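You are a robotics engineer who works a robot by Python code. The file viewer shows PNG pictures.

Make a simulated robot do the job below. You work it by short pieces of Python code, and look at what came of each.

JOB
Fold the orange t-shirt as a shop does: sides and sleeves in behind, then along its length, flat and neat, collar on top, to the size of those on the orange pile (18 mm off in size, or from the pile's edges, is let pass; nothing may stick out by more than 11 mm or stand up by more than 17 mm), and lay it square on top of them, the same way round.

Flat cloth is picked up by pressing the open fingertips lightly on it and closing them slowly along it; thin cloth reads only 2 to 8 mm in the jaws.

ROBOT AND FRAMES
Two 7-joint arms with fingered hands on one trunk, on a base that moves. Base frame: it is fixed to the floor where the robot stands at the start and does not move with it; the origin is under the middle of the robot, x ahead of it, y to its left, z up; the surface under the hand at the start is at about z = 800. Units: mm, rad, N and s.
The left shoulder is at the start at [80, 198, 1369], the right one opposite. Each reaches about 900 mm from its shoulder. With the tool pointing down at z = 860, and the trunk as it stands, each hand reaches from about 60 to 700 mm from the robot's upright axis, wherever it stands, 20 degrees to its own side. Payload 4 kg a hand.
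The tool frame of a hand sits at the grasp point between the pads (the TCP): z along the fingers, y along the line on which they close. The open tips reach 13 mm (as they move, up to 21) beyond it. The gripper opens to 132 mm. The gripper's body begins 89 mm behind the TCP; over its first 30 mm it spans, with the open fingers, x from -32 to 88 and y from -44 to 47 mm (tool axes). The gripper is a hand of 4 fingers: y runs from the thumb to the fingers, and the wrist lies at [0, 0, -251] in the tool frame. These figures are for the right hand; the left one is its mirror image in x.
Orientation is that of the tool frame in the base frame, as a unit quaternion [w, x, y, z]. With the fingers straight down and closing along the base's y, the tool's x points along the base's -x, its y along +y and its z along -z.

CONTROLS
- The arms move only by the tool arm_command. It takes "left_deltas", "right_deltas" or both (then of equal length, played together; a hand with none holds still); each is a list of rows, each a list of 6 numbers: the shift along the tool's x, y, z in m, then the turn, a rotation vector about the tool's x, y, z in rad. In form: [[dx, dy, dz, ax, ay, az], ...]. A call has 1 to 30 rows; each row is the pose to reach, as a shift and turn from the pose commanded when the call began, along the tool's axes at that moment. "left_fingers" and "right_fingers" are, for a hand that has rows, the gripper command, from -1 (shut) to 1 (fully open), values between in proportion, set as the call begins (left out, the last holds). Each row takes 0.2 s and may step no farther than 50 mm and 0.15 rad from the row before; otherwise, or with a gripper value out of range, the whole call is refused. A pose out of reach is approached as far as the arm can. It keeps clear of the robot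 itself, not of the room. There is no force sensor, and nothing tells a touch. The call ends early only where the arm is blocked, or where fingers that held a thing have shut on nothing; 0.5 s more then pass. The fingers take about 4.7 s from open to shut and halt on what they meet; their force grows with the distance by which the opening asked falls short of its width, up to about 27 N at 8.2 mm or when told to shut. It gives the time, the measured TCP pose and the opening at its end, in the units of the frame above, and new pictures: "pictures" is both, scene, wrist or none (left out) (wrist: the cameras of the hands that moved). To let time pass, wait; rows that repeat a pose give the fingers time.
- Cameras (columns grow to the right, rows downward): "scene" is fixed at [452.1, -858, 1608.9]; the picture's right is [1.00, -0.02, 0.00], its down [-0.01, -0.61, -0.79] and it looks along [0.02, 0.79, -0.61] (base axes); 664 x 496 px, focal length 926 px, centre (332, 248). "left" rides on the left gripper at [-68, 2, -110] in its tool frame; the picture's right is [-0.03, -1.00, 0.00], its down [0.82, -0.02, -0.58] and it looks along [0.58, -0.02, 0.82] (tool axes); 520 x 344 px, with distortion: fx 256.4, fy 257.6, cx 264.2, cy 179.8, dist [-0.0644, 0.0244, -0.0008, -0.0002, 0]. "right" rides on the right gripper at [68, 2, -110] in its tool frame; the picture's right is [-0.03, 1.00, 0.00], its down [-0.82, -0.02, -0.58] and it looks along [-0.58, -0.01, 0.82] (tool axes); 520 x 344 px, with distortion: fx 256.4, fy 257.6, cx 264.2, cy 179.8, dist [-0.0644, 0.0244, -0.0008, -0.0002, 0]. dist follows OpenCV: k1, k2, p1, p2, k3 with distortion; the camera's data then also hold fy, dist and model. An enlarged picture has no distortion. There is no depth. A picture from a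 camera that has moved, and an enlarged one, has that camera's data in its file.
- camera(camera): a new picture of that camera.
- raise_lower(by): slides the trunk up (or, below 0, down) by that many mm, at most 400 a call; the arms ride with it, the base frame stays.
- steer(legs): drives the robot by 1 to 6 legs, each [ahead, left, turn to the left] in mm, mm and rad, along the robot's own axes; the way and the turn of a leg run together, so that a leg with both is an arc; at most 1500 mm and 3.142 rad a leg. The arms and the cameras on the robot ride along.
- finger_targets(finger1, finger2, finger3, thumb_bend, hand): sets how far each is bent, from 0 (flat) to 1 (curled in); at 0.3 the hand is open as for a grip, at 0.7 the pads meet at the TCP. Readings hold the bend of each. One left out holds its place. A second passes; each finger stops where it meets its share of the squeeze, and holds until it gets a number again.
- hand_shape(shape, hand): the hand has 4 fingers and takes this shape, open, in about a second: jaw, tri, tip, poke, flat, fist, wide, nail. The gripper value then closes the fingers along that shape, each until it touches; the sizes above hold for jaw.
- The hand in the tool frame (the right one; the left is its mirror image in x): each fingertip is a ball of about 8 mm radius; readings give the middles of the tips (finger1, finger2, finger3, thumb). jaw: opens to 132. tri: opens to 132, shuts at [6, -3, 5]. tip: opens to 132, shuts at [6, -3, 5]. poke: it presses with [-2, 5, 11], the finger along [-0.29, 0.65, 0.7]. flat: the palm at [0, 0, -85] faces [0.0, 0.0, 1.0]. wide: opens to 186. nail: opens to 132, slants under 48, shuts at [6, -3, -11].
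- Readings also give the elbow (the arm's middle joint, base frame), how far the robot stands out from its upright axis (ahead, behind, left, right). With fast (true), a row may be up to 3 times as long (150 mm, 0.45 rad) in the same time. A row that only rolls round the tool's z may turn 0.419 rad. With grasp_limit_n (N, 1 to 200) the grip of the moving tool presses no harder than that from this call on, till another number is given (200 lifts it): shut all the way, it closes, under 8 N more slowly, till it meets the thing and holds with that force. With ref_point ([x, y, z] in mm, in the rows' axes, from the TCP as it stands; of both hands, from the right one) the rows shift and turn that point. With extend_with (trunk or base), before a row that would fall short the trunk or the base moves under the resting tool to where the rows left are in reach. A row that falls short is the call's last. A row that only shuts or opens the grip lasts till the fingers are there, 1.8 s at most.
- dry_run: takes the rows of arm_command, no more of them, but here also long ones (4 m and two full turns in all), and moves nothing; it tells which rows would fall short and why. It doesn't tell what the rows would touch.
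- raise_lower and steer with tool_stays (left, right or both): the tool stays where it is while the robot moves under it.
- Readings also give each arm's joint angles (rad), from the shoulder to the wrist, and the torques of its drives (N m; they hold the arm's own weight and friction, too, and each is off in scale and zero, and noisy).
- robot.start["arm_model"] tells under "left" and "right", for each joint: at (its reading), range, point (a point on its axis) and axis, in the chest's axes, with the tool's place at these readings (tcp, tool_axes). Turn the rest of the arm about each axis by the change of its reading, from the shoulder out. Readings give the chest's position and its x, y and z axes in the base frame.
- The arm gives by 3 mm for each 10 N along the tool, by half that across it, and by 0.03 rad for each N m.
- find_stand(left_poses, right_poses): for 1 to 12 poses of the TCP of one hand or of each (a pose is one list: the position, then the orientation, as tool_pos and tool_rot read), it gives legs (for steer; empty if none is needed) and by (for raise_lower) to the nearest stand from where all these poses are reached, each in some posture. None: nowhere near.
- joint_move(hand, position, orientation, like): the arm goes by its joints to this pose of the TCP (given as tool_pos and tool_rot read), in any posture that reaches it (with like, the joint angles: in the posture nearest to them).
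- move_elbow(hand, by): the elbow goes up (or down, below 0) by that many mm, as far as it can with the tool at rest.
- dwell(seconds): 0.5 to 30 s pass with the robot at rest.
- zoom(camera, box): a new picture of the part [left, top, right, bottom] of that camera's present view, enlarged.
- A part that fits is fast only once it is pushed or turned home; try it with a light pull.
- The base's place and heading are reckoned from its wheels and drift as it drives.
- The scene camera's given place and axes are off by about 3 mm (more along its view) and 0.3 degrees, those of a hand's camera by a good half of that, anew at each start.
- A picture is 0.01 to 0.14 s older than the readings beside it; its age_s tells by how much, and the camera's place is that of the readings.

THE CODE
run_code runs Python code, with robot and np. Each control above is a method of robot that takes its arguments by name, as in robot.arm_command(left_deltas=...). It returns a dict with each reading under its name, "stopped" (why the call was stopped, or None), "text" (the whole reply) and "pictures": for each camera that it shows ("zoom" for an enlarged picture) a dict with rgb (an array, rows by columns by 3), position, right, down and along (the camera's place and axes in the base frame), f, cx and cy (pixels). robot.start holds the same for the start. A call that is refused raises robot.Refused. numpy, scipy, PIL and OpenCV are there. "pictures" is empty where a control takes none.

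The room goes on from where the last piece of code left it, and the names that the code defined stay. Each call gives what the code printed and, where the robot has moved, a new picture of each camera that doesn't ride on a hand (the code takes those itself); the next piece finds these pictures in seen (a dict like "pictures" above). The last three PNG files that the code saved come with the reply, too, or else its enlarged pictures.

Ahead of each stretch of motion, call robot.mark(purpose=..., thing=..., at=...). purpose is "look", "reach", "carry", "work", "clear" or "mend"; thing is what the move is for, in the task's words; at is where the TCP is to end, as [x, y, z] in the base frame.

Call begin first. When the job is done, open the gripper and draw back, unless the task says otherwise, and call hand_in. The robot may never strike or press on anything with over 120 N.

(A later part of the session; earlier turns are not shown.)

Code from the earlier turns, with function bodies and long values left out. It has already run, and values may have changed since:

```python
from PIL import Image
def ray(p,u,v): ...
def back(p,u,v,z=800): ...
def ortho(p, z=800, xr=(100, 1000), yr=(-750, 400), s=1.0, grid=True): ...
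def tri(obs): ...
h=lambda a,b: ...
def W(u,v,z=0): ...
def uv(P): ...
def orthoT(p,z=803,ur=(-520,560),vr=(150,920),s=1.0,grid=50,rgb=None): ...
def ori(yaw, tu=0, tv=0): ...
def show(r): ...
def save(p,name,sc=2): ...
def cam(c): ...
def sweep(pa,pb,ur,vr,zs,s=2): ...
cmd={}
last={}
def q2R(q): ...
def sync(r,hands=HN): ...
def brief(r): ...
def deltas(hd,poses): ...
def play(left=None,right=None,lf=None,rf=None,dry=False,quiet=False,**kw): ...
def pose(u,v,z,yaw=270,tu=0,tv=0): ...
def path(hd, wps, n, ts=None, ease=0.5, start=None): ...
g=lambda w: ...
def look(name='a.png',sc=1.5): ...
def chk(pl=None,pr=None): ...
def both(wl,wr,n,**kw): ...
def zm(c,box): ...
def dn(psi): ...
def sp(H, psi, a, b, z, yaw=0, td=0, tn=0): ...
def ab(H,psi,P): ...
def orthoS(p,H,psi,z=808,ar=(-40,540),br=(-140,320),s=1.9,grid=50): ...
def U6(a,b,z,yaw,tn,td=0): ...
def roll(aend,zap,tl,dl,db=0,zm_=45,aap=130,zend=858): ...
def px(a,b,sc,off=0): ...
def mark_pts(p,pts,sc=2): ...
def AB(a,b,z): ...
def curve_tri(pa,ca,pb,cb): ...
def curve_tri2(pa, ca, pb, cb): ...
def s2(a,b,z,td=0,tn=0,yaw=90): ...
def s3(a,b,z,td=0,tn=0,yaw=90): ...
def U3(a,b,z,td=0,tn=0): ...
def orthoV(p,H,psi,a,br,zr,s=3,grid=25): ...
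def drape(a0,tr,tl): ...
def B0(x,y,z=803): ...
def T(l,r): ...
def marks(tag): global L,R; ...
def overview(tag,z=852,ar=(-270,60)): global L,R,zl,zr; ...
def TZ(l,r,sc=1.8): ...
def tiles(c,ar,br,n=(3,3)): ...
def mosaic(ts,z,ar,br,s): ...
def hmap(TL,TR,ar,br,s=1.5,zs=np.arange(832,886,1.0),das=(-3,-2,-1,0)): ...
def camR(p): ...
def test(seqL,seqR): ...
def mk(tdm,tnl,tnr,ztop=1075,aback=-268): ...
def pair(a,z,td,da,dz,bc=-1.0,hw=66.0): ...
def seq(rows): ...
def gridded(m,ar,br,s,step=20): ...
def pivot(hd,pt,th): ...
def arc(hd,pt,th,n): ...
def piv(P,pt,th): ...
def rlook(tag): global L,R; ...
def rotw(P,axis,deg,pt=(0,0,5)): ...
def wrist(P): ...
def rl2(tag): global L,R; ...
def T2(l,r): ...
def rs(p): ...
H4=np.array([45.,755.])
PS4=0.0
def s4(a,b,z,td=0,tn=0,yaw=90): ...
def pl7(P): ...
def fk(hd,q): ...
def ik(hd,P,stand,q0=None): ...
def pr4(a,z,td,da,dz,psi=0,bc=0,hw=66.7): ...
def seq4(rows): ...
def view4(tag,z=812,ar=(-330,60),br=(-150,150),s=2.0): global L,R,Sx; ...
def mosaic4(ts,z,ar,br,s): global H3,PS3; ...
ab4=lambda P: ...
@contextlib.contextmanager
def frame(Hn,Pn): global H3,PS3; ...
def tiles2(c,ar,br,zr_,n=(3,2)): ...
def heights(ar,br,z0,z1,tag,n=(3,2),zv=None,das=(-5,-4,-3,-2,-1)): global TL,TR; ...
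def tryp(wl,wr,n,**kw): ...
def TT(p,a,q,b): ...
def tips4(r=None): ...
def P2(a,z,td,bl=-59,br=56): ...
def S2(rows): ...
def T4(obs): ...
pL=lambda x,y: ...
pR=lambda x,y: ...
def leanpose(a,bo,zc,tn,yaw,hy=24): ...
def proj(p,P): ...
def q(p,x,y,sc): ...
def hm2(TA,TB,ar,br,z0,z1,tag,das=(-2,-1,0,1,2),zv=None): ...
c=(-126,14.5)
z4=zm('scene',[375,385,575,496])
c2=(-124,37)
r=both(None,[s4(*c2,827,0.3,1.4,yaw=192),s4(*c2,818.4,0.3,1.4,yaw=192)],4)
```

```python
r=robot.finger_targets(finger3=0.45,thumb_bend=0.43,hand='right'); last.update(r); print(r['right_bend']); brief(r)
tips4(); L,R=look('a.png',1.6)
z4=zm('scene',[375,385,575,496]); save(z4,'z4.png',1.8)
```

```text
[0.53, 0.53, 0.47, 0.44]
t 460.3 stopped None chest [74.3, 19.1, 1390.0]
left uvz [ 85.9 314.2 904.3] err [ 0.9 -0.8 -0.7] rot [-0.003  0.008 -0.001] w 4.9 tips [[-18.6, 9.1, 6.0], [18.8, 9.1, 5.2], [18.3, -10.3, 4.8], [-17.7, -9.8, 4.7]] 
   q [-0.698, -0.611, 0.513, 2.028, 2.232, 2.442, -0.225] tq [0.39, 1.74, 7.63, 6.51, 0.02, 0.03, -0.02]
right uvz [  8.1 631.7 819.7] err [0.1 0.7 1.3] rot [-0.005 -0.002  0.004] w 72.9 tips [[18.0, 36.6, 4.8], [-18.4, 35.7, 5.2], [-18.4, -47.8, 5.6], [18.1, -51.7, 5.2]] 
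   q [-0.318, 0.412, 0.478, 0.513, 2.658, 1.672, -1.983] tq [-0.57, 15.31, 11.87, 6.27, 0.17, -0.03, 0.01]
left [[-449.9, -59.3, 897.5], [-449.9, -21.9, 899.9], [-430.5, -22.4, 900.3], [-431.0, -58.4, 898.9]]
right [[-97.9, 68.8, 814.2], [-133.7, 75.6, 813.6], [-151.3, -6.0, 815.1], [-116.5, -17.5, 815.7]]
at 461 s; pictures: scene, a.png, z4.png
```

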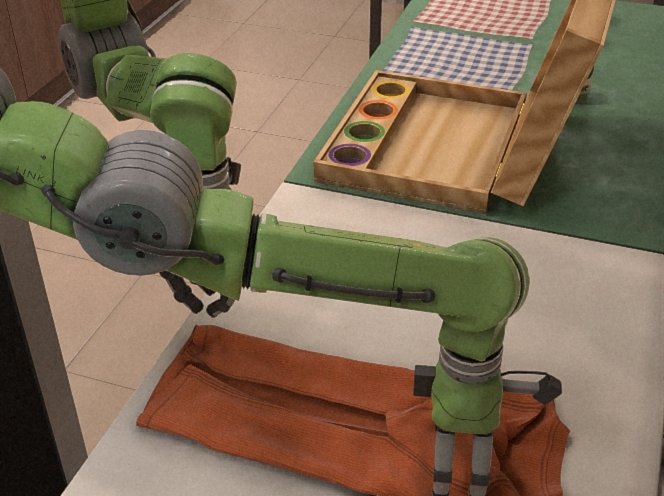

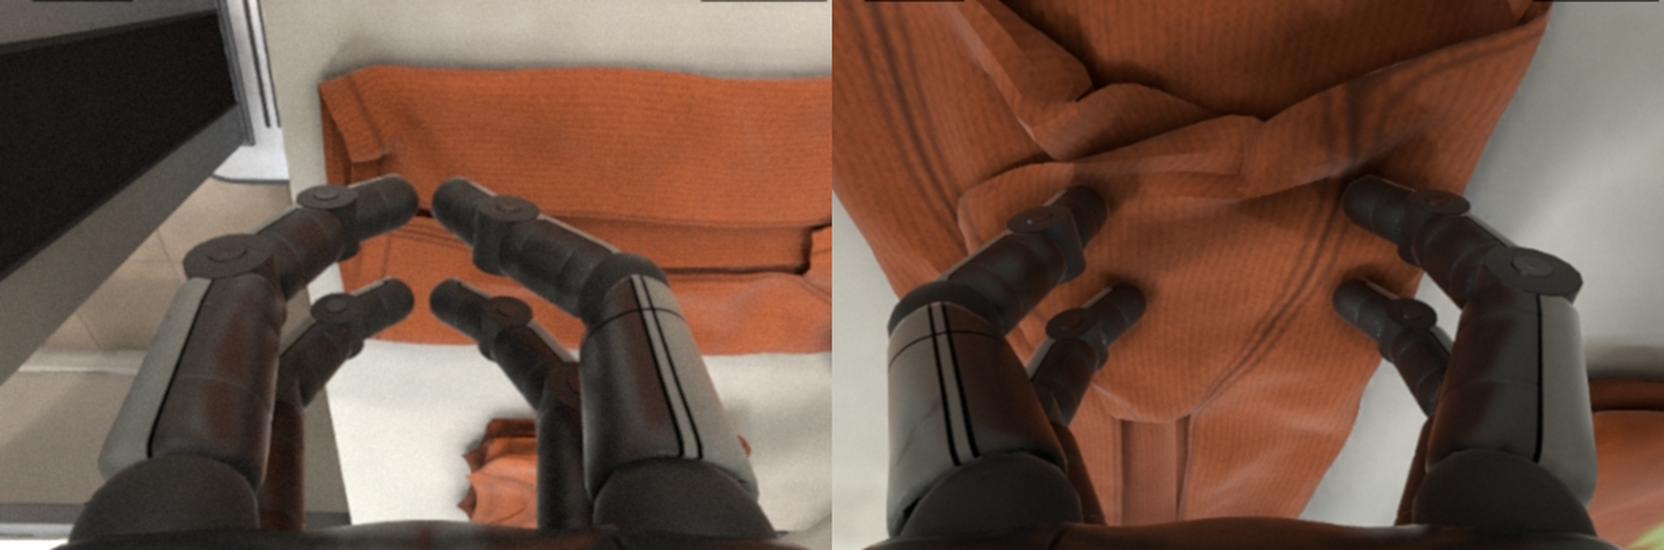

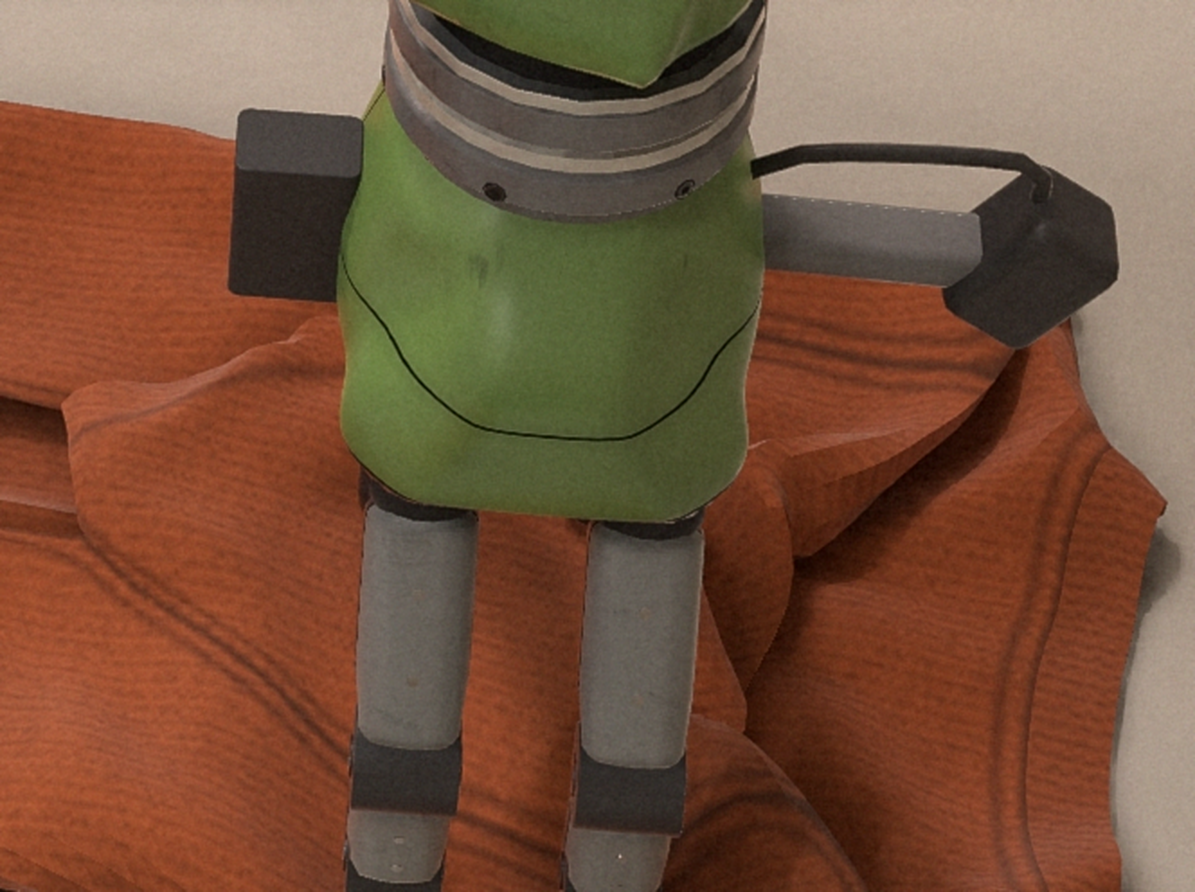

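```python
robot.mark(purpose='clear',thing='orange t-shirt',at=s4(-120,-10,915)[0].round().tolist())
r=both(None,[s4(*c2,848,0.3,1.4,yaw=190),s4(-118,15,895,0,0,yaw=140),s4(-115,-10,915,0,0,yaw=92)],17,rf=1.0,ease=0.2,ts=[2,8,14])
with frame(H4,PS4):
    TA=tiles2('right',(-240,0),(-115,70),(800,850),(3,2))
z4=zm('scene',[375,385,575,496]); save(z4,'z4.png',1.8)
R=cam('right'); save(R,'r.png',2)
```

```text
t 465.6 stopped None chest [74.8, 19.3, 1390.0]
left uvz [ 86.2 314.3 904.3] err [ 1.2 -0.7 -0.7] rot [-0.003  0.008 -0.001] w 4.9 tips [[-18.6, 9.1, 6.0], [18.8, 9.1, 5.2], [18.3, -10.3, 4.8], [-17.7, -9.8, 4.7]] 
   q [-0.698, -0.611, 0.513, 2.03, 2.232, 2.442, -0.225] tq [0.29, 1.53, 7.77, 6.42, -0.02, 0.07, -0.04]
right uvz [ 55.9 640.1 915.9] err [0.9 0.1 0.9] rot [-0.001 -0.003 -0.002] w 132.0 tips [[18.0, 73.7, 5.4], [-17.5, 73.7, 5.0], [-17.9, -74.6, 6.0], [18.2, -74.2, 5.8]] 
   q [-0.408, 0.464, 0.503, 0.702, 2.449, 2.053, -0.323] tq [-0.07, 17.94, 13.27, 7.04, 0.01, -0.13, 0.05]
at 466 s; pictures: scene, z4.png, r.png
```

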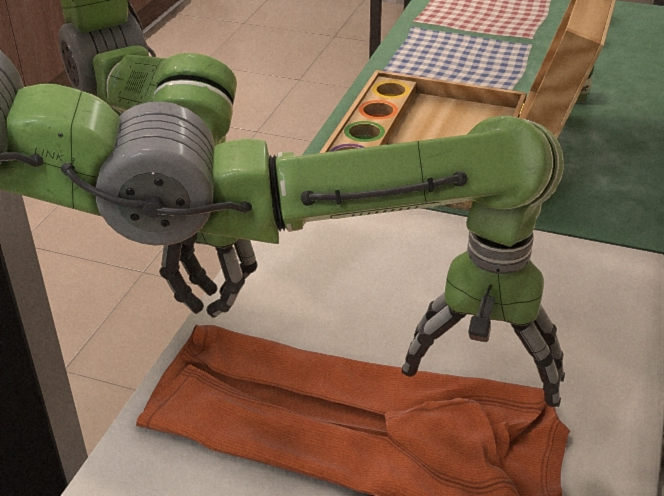

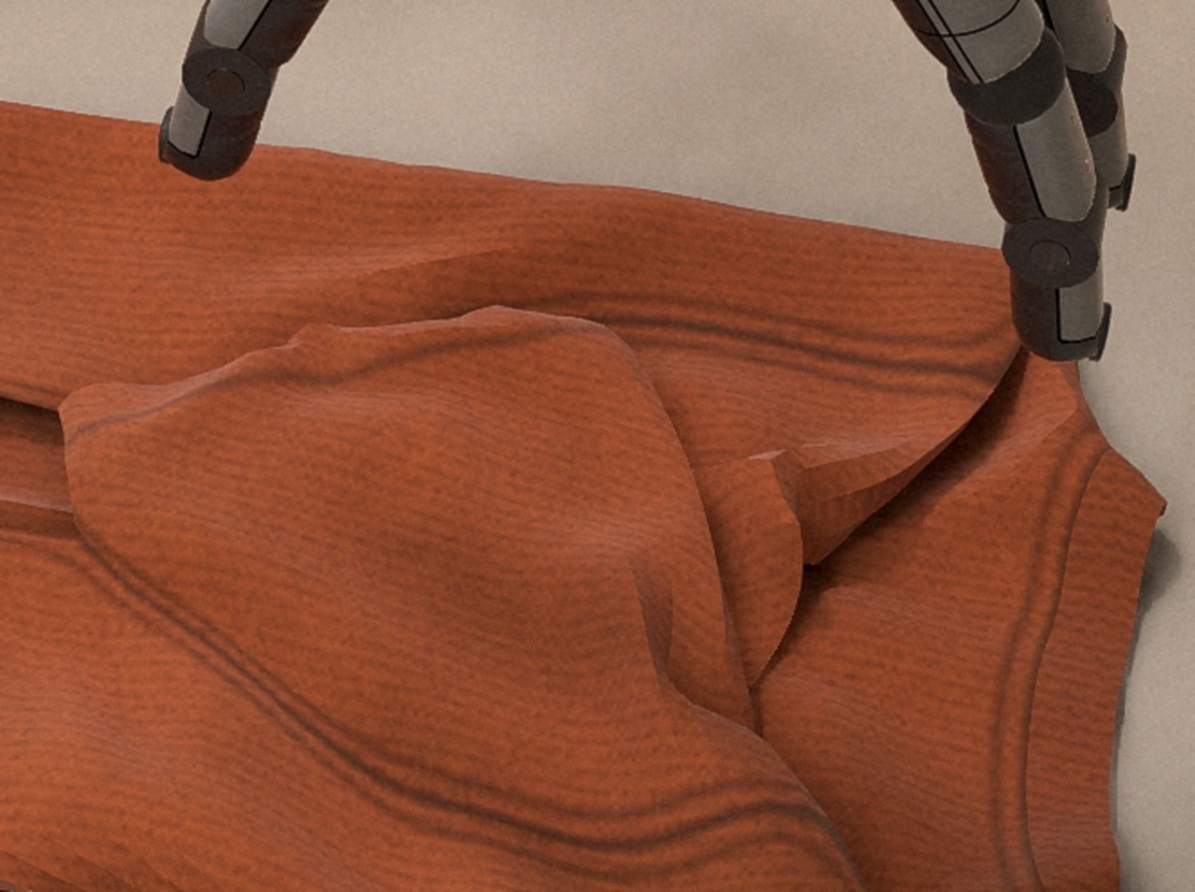

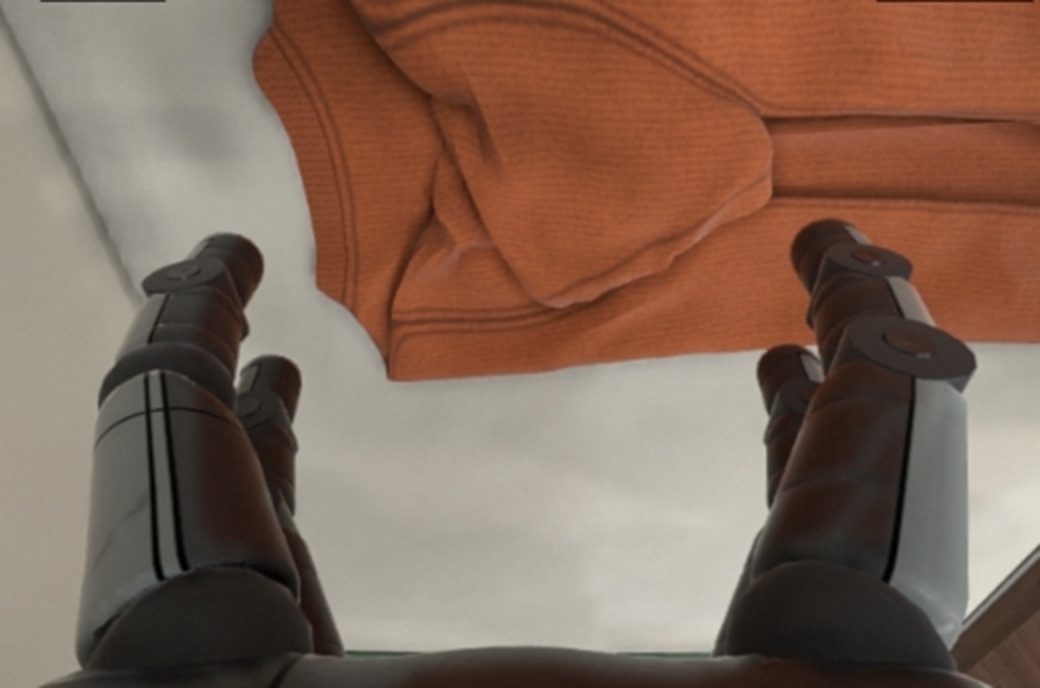

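```python
robot.mark(purpose='look',thing='orange t-shirt: height of the sleeves',at=s4(-125,62,918)[0].round().tolist())
r=both(None,[s4(-125,62,918,0,1,yaw=90)],4)
with frame(H4,PS4):
    TB=tiles2('right',(-240,0),(-115,110),(800,850),(3,2))
Hf,Cf=hm2(TA,TB,(-240,0),(-115,110),798,845,'h',zv=818,das=(-1,0,1))
ar,br=(-160,0),(-115,110)
ims=[gridded(mosaic4(t,z,ar,br,2.6),ar,br,2.6) for t,z in ((TB,825),(TA,825),([z4],825))]
Image.fromarray(np.hstack(ims)).save('o.png')
```

```text
t 467.0 stopped None chest [74.6, 19.1, 1390.0]
left uvz [ 86.  314.3 904.3] err [ 1.  -0.7 -0.7] rot [-0.003  0.008 -0.001] w 4.9 tips [[-18.6, 9.1, 6.0], [18.8, 9.1, 5.2], [18.3, -10.3, 4.8], [-17.7, -9.8, 4.7]] 
   q [-0.698, -0.611, 0.513, 2.028, 2.232, 2.442, -0.225] tq [0.27, 1.86, 7.69, 6.3, -0.03, 0.04, -0.05]
right uvz [-16.7 631.1 918.6] err [0.3 1.1 0.6] rot [-0.    -0.003  0.001] w 132.0 tips [[18.0, 73.7, 5.4], [-17.5, 73.7, 5.0], [-17.9, -74.6, 6.0], [18.2, -74.2, 5.8]] 
   q [-0.274, 0.272, 0.648, 0.82, 2.407, 2.154, -0.48] tq [-0.53, 16.4, 12.92, 6.83, -0.17, -0.03, 0.01]
da scores [0.436, 0.491, 0.39]
at 467 s; pictures: scene, h.png, o.png
```

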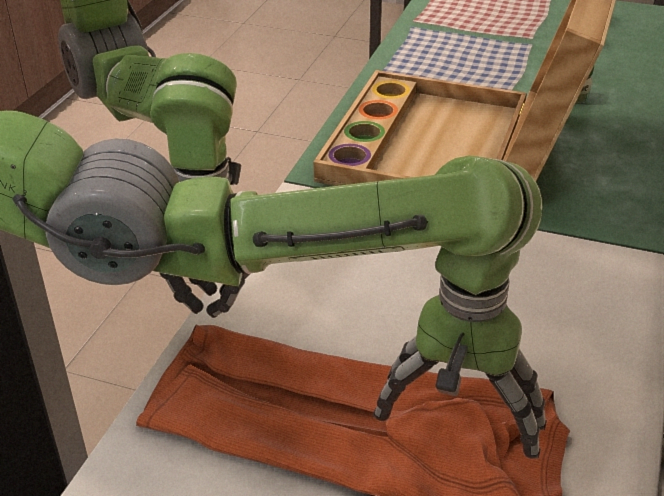

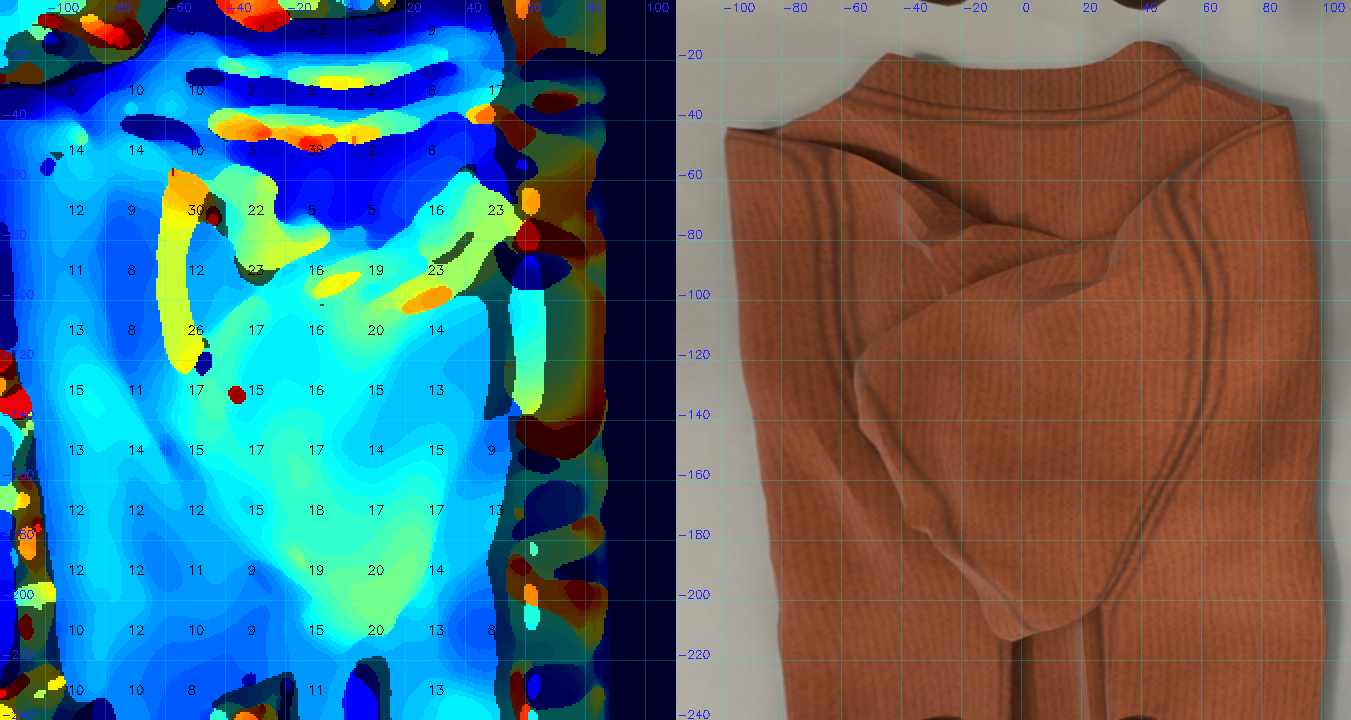

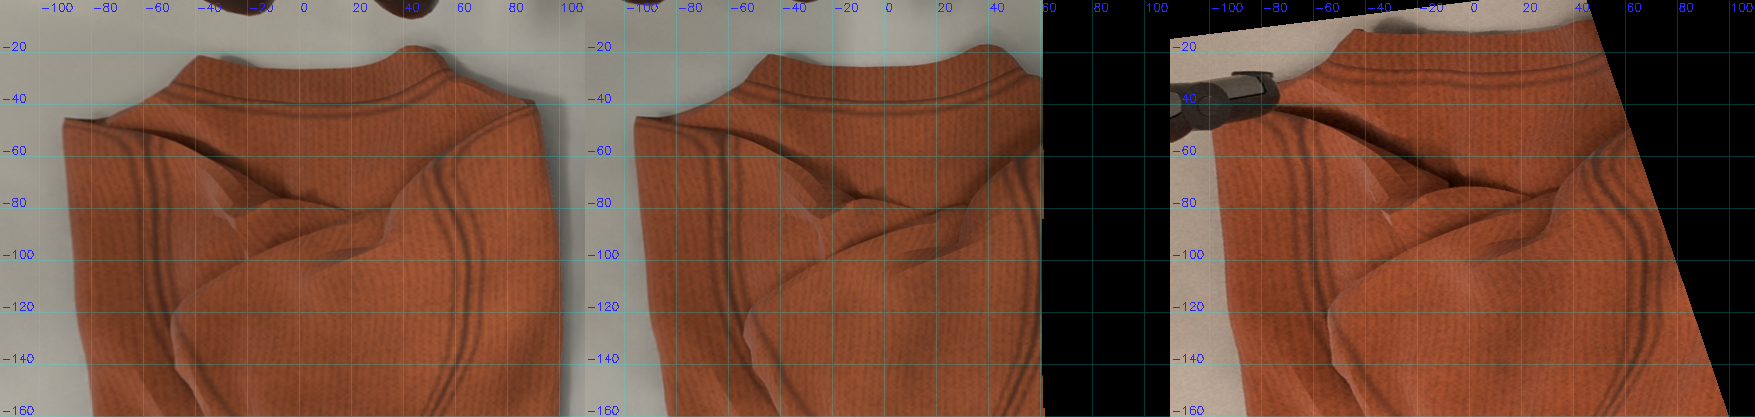

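```python
z2=zm('left',[185,30,305,150]); save(z2,'z2.png',1.8)
z3=zm('scene',[150,310,270,400]); save(z3,'z3.png',1.6)
ar,br=(-510,-400),(-110,40)
ims=[gridded(mosaic4(t,z,ar,br,5),ar,br,5) for t,z in (([z2],812),([z3],812))]
Image.fromarray(np.hstack(ims)).save('o.png')
```

```text
at 467 s; pictures: z2.png, z3.png, o.png
```

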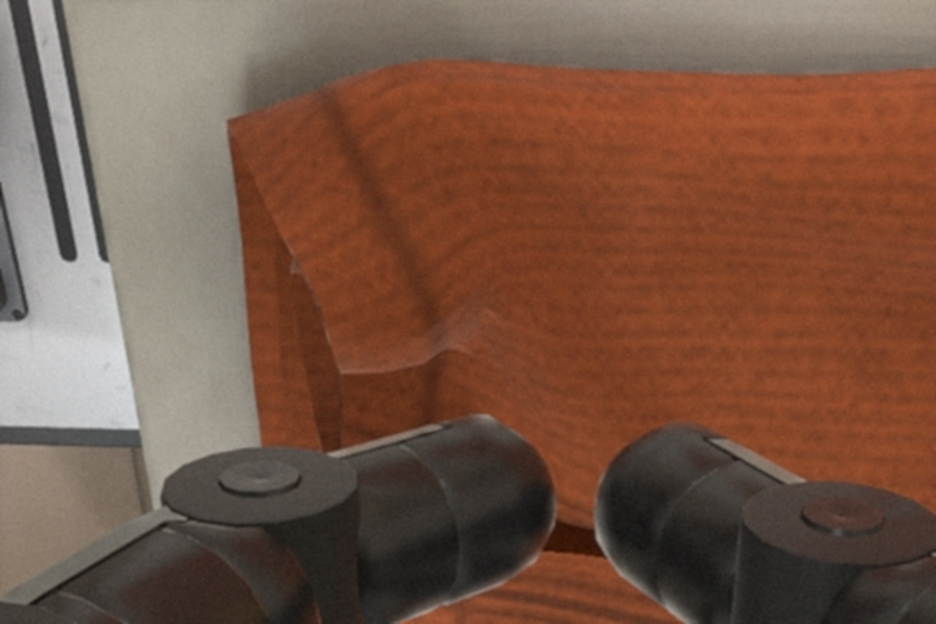

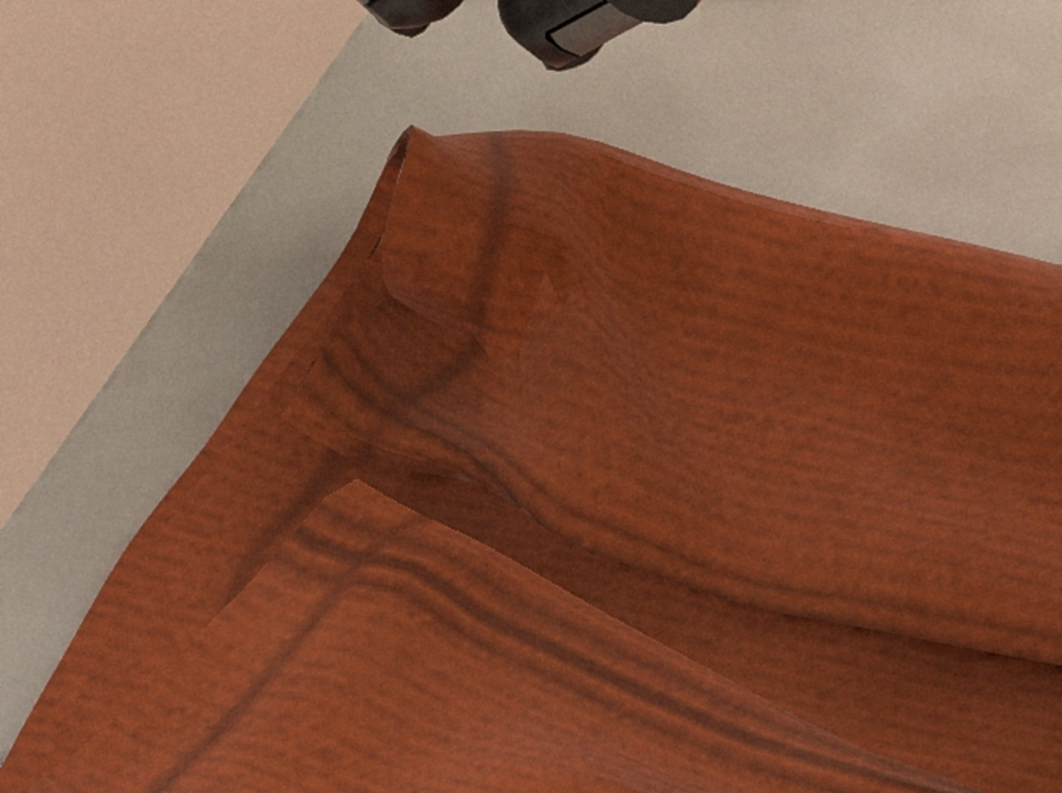

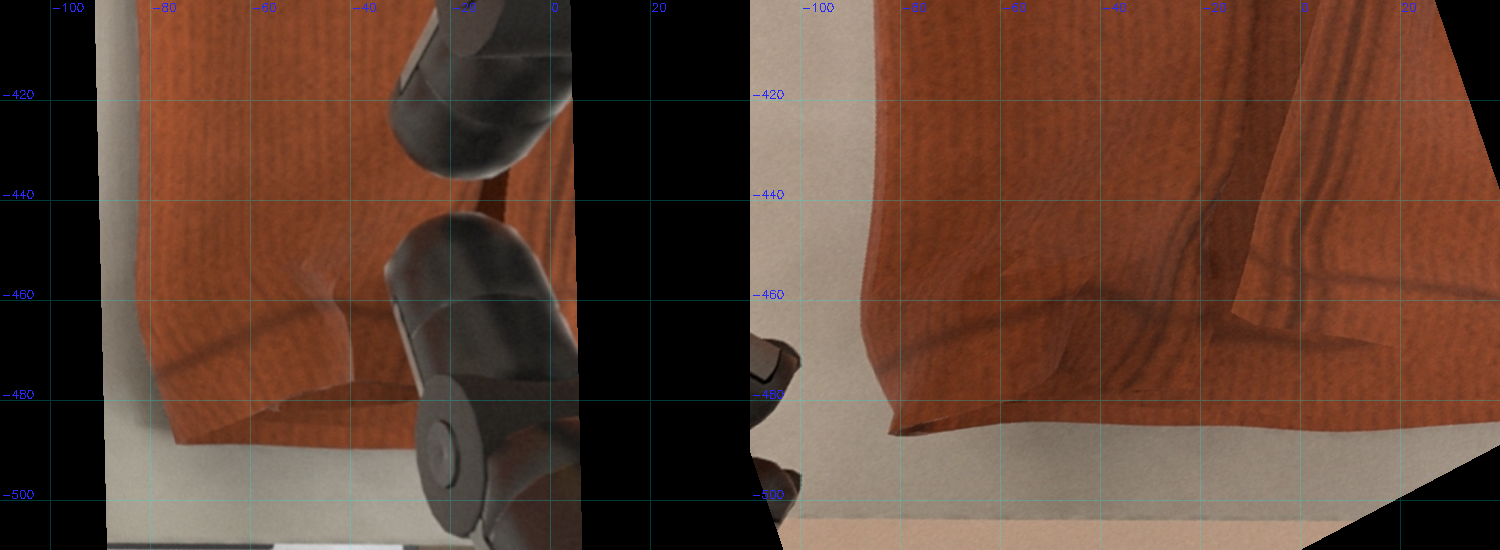

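```python
import linecache,re
ks=sorted([k for k in linecache.cache if re.fullmatch(r'code\d+',k)],key=lambda k:int(k[4:]))
print(len(ks),ks[:3],ks[-3:])
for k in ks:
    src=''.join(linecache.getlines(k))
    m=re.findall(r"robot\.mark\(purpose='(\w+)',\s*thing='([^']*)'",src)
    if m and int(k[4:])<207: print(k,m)
```

```text
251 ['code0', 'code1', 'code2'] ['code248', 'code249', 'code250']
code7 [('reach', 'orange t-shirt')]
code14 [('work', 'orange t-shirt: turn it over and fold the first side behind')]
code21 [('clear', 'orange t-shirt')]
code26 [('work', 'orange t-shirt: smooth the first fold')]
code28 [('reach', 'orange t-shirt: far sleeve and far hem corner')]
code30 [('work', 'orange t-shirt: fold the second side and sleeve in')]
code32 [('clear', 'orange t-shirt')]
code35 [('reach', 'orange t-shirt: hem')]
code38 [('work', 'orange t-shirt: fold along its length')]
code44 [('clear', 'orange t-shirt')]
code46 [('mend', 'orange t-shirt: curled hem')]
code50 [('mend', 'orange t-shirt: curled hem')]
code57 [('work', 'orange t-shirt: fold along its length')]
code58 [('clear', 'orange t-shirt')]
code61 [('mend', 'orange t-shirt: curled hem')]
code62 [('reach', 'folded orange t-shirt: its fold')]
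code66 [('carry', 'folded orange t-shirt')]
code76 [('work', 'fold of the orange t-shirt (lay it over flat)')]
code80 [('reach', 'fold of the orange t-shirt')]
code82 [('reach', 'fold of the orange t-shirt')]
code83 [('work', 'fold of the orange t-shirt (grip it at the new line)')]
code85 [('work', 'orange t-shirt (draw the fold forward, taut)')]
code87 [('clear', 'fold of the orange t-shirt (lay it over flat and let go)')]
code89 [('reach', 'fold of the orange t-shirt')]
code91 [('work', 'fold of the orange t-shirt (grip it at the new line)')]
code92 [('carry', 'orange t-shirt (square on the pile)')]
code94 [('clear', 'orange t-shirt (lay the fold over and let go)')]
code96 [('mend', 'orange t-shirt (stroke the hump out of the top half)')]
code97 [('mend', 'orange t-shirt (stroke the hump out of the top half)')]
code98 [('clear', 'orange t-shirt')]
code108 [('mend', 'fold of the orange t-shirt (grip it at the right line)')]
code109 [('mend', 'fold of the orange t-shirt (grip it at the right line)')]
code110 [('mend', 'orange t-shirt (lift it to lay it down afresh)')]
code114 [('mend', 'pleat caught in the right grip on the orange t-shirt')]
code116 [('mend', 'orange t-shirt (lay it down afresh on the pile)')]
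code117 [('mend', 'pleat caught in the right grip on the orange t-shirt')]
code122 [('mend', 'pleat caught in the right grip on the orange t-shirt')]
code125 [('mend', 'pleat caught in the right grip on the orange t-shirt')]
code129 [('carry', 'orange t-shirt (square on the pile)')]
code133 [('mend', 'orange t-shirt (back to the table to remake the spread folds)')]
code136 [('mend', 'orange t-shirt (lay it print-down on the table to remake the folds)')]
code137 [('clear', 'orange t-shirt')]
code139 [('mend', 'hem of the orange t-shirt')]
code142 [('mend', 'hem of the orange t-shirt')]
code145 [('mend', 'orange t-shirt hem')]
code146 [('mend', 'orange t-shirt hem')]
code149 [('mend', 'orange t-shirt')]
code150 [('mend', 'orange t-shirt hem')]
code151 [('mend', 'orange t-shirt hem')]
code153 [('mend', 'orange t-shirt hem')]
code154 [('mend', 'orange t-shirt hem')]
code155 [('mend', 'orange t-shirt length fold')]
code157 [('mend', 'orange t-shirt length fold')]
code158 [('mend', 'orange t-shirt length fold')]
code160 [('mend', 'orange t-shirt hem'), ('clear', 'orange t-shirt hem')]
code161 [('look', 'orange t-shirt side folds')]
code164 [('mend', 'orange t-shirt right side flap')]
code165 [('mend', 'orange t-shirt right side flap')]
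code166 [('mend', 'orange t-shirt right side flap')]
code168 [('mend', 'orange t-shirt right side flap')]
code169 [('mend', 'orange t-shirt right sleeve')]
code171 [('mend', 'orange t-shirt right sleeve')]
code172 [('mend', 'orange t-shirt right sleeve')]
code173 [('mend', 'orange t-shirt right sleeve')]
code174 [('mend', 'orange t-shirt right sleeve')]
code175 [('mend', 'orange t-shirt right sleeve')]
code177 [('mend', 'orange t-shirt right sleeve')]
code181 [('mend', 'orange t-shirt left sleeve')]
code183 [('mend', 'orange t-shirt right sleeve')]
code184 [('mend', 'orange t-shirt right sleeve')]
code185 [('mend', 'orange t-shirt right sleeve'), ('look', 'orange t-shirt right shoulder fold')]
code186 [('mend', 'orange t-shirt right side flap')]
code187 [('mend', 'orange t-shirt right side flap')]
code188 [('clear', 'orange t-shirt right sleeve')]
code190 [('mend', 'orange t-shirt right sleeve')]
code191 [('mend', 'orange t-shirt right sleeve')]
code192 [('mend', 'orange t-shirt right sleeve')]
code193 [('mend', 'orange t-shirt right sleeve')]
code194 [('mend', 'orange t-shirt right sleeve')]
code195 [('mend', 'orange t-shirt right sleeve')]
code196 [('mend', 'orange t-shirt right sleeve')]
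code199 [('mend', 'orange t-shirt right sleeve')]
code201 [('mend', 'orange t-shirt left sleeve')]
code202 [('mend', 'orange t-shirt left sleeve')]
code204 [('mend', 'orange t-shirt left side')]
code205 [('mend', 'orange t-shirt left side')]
at 467 s; pictures: none, as the robot has not moved
```

```python
robot.mark(purpose='reach',thing='orange t-shirt: hem',at=s4(-458,62,817)[0].round().tolist())
wl=[s4(-450,-50,890,-1,-3),s4(-462,-55,850,-2,-3)]
wr=[s4(-340,62,905,-1,2),s4(-458,62,850,-2,3)]
r=both(wl,wr,17,ts=[10,17],lf=g(28),rf=g(28))
tips4(); view4('v',808,(-520,-380),(-110,110),2.4)
```

```text
t 471.3 stopped None chest [72.4, 19.4, 1390.0]
left uvz [101.  291.9 850. ] err [ 1.  -1.1 -0. ] rot [-0.003  0.012 -0.003] w 28.7 tips [[-18.0, 22.3, 4.9], [17.4, 21.5, 4.7], [18.0, -22.4, 4.7], [-18.9, -22.0, 5.0]] 
   q [-0.737, -0.627, 0.311, 2.063, 2.436, 2.089, 0.031] tq [0.54, 0.34, 6.39, 6.56, -0.04, 0.03, -0.04]
right uvz [-17.1 297.6 849.8] err [-0.1  0.6 -0.2] rot [-0.001 -0.002  0.001] w 27.9 tips [[18.4, 22.8, 4.7], [-17.8, 21.8, 5.6], [-17.9, -22.0, 5.2], [18.1, -22.5, 5.2]] 
   q [-0.709, -0.815, 0.66, 1.834, 2.505, 1.981, 0.051] tq [-0.04, -0.11, 7.38, 7.15, -0.01, -0.15, -0.03]
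left [[-485.1, -73.9, 843.5], [-484.4, -38.5, 845.2], [-440.6, -37.8, 846.9], [-440.8, -74.7, 845.1]]
right [[-480.0, 80.2, 843.4], [-479.0, 44.0, 844.3], [-435.3, 43.9, 846.3], [-434.7, 79.9, 844.5]]
at 471 s; pictures: scene, v.png, vo.png
```

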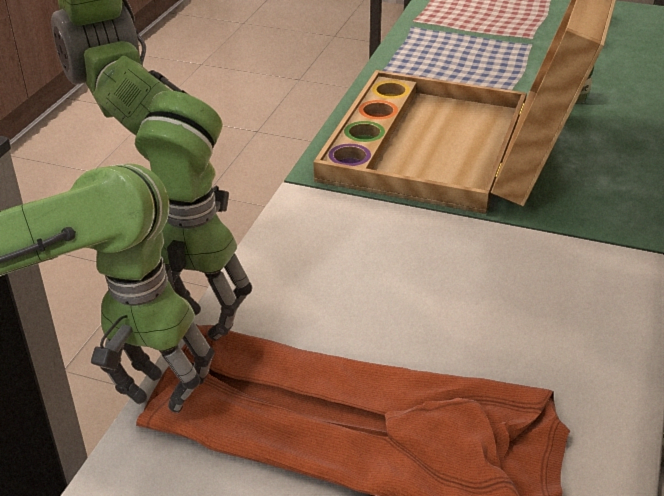

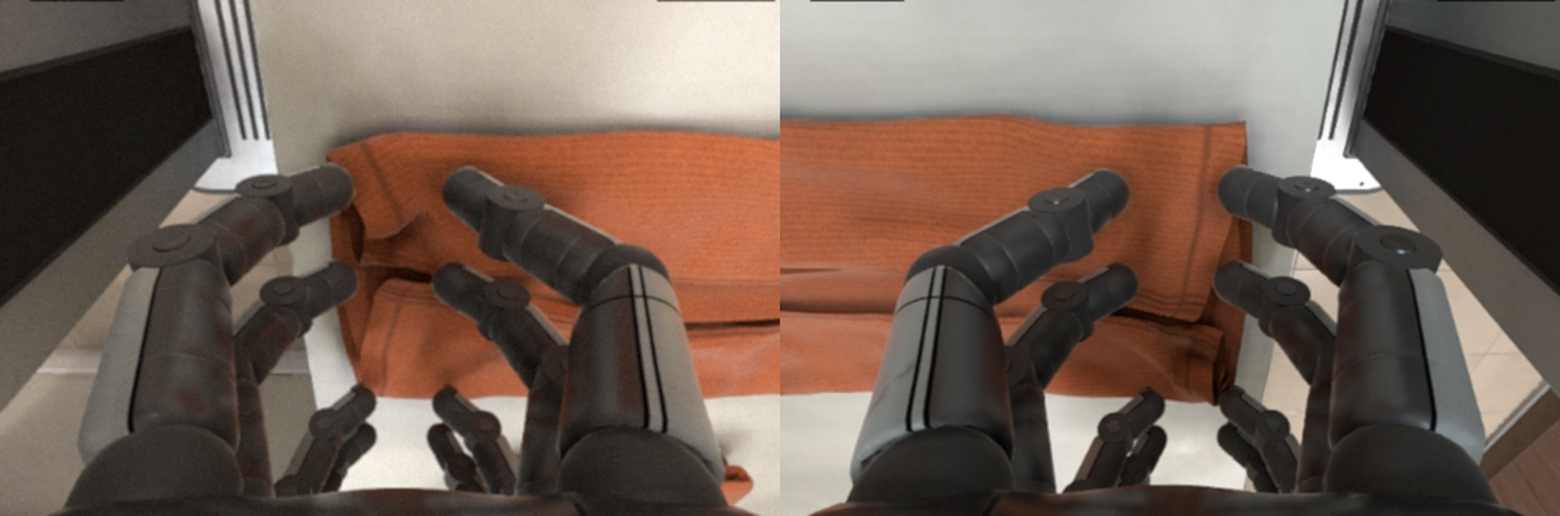

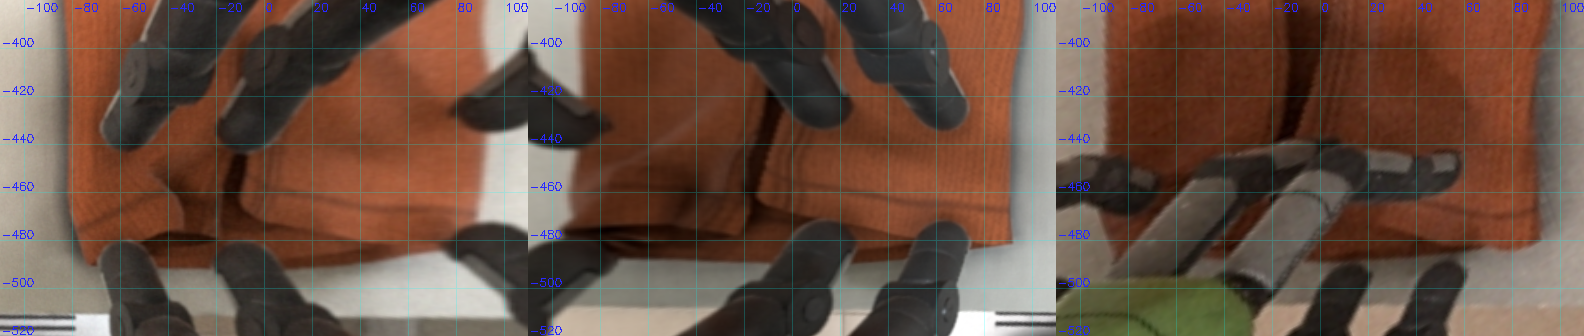

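```python
r=both([s4(-462,-55,824,-2,-2.5),s4(-462,-55,815.6,-2,-2.5)],[s4(-458,62,824,-2,2.5),s4(-458,62,815.6,-2,2.5)],5)
tips4()
r=play([cmd['left']]*4,[cmd['right']]*4,lf=-1,rf=-1,grasp_limit_n=12)
tips4(); L,R=look('a.png',1.6)
z3=zm('scene',[110,310,260,450]); save(z3,'z3.png',1.6)
```

```text
t 472.8 stopped None chest [71.5, 19.5, 1390.3]
left uvz [101.1 292.  816.9] err [ 1.1 -1.   1.3] rot [-0.004  0.005 -0.003] w 29.0 tips [[-17.9, 21.3, 4.9], [18.3, 20.9, 4.5], [18.0, -22.4, 4.7], [-18.9, -22.0, 5.0]] 
   q [-0.733, -0.59, 0.243, 1.993, 2.517, 1.941, 0.108] tq [0.61, -0.92, 4.73, 4.77, -0.23, 0.06, -0.05]
right uvz [-16.4 297.4 817.5] err [0.6 0.4 1.9] rot [-0.004 -0.002 -0.001] w 28.0 tips [[18.0, 20.7, 4.9], [-18.3, 20.9, 4.9], [-17.9, -22.0, 5.2], [18.1, -22.5, 5.2]] 
   q [-0.721, -0.761, 0.585, 1.77, 2.555, 1.866, 0.12] tq [-0.26, -1.35, 5.2, 5.62, 0.02, 0.0, 0.0]
left [[-484.0, -73.8, 810.5], [-483.7, -37.7, 812.3], [-440.5, -37.8, 813.8], [-440.7, -74.7, 812.0]]
right [[-478.1, 79.1, 811.1], [-478.3, 42.8, 812.6], [-435.4, 43.3, 813.9], [-434.9, 79.3, 812.4]]
t 475.3 stopped None chest [72.1, 19.5, 1390.1]
left uvz [100.9 292.8 817.7] err [ 0.9 -0.2  2.1] rot [-0.008  0.007 -0.003] w 0.0 tips [[-17.5, 10.2, 5.8], [18.0, 8.6, 5.7], [17.4, -8.0, 7.5], [-17.7, -6.4, 5.7]] 
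   q [-0.744, -0.592, 0.246, 1.995, 2.506, 1.943, 0.115] tq [0.35, -1.56, 3.95, 4.36, 0.19, 0.35, -0.04]
right uvz [-16.1 298.  818.1] err [0.9 1.  2.5] rot [-0.005 -0.001 -0.001] w 0.0 tips [[17.9, 10.3, 5.9], [-18.0, 7.4, 6.0], [-18.6, -8.6, 5.9], [17.8, -5.5, 6.4]] 
   q [-0.721, -0.763, 0.586, 1.773, 2.553, 1.866, 0.12] tq [-0.41, -1.58, 5.02, 5.16, 0.0, 0.02, -0.02]
left [[-472.0, -73.2, 810.8], [-470.6, -37.8, 812.3], [-453.9, -38.3, 811.2], [-455.5, -73.4, 811.6]]
right [[-467.1, 78.7, 811.0], [-464.2, 42.8, 812.6], [-448.2, 42.2, 813.4], [-451.3, 78.6, 811.2]]
at 476 s; pictures: scene, a.png, z3.png
```

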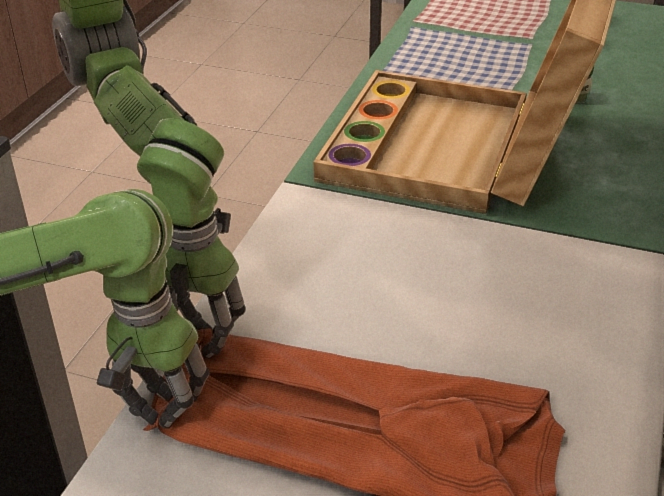

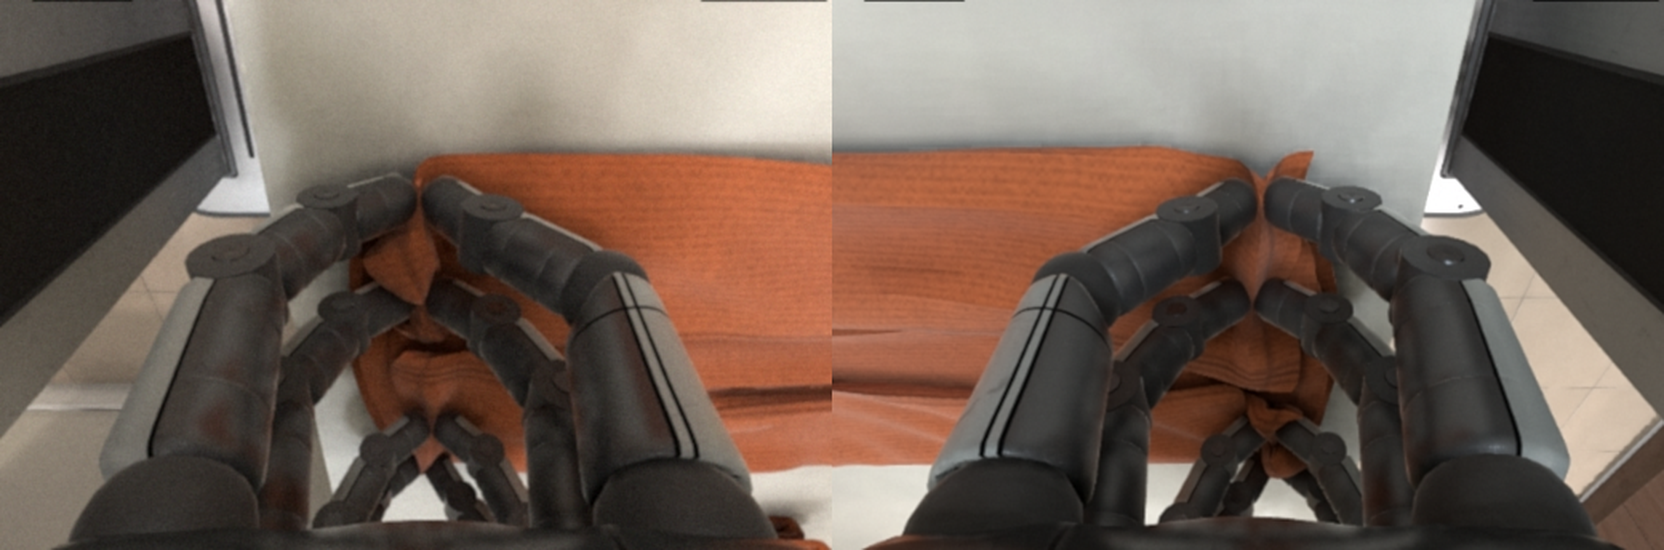

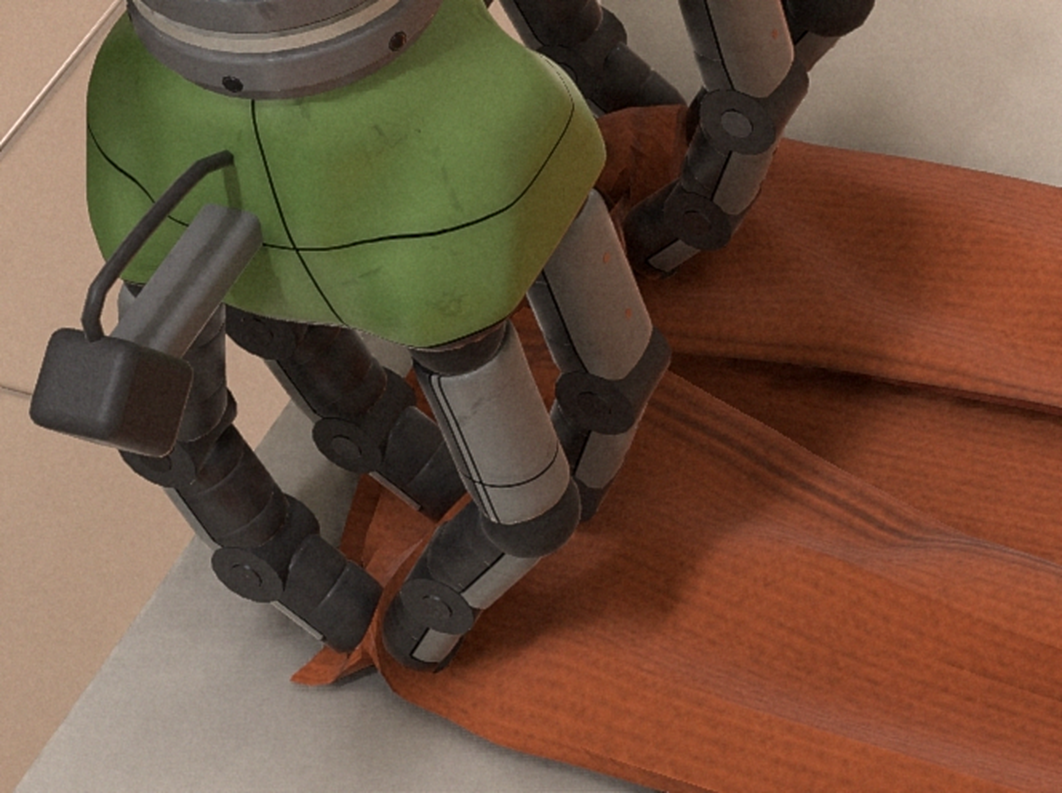

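```python
robot.mark(purpose='work',thing='orange t-shirt: fold along its length',at=s4(-138,58,836)[0].round().tolist())
r=both([s4(-464,-55.5,862,-2,-3)],[s4(-460,62.5,862,-2,3)],5)
tips4(); L,R=look('a.png',1.6)
z3=zm('scene',[110,290,260,450]); save(z3,'z3.png',1.6)
```

```text
t 477.3 stopped None chest [72.5, 19.4, 1390.0]
left uvz [101.7 289.8 861.7] err [ 1.2 -1.2 -0.3] rot [-0.002  0.007 -0.001] w 0.0 tips [[-17.5, 10.2, 5.8], [18.0, 8.6, 5.7], [18.5, -7.4, 7.3], [-17.7, -6.4, 5.7]] 
   q [-0.737, -0.649, 0.337, 2.089, 2.416, 2.131, 0.009] tq [0.57, 0.56, 6.4, 6.2, -0.09, 0.1, -0.06]
right uvz [-17.4 295.6 862. ] err [0.1 0.6 0. ] rot [-0.001 -0.002 -0.001] w 0.0 tips [[17.6, 10.3, 5.3], [-18.0, 7.4, 6.0], [-18.9, -8.7, 6.3], [17.8, -5.5, 6.4]] 
   q [-0.714, -0.836, 0.682, 1.864, 2.48, 2.026, 0.033] tq [-0.19, -0.1, 7.32, 7.16, -0.04, -0.09, 0.02]
left [[-475.1, -73.9, 854.7], [-473.6, -38.4, 856.5], [-457.6, -37.8, 855.5], [-458.6, -74.1, 855.4]]
right [[-469.5, 79.6, 855.5], [-466.6, 44.1, 856.7], [-450.5, 43.2, 857.0], [-453.7, 79.8, 854.9]]
at 477 s; pictures: scene, a.png, z3.png
```

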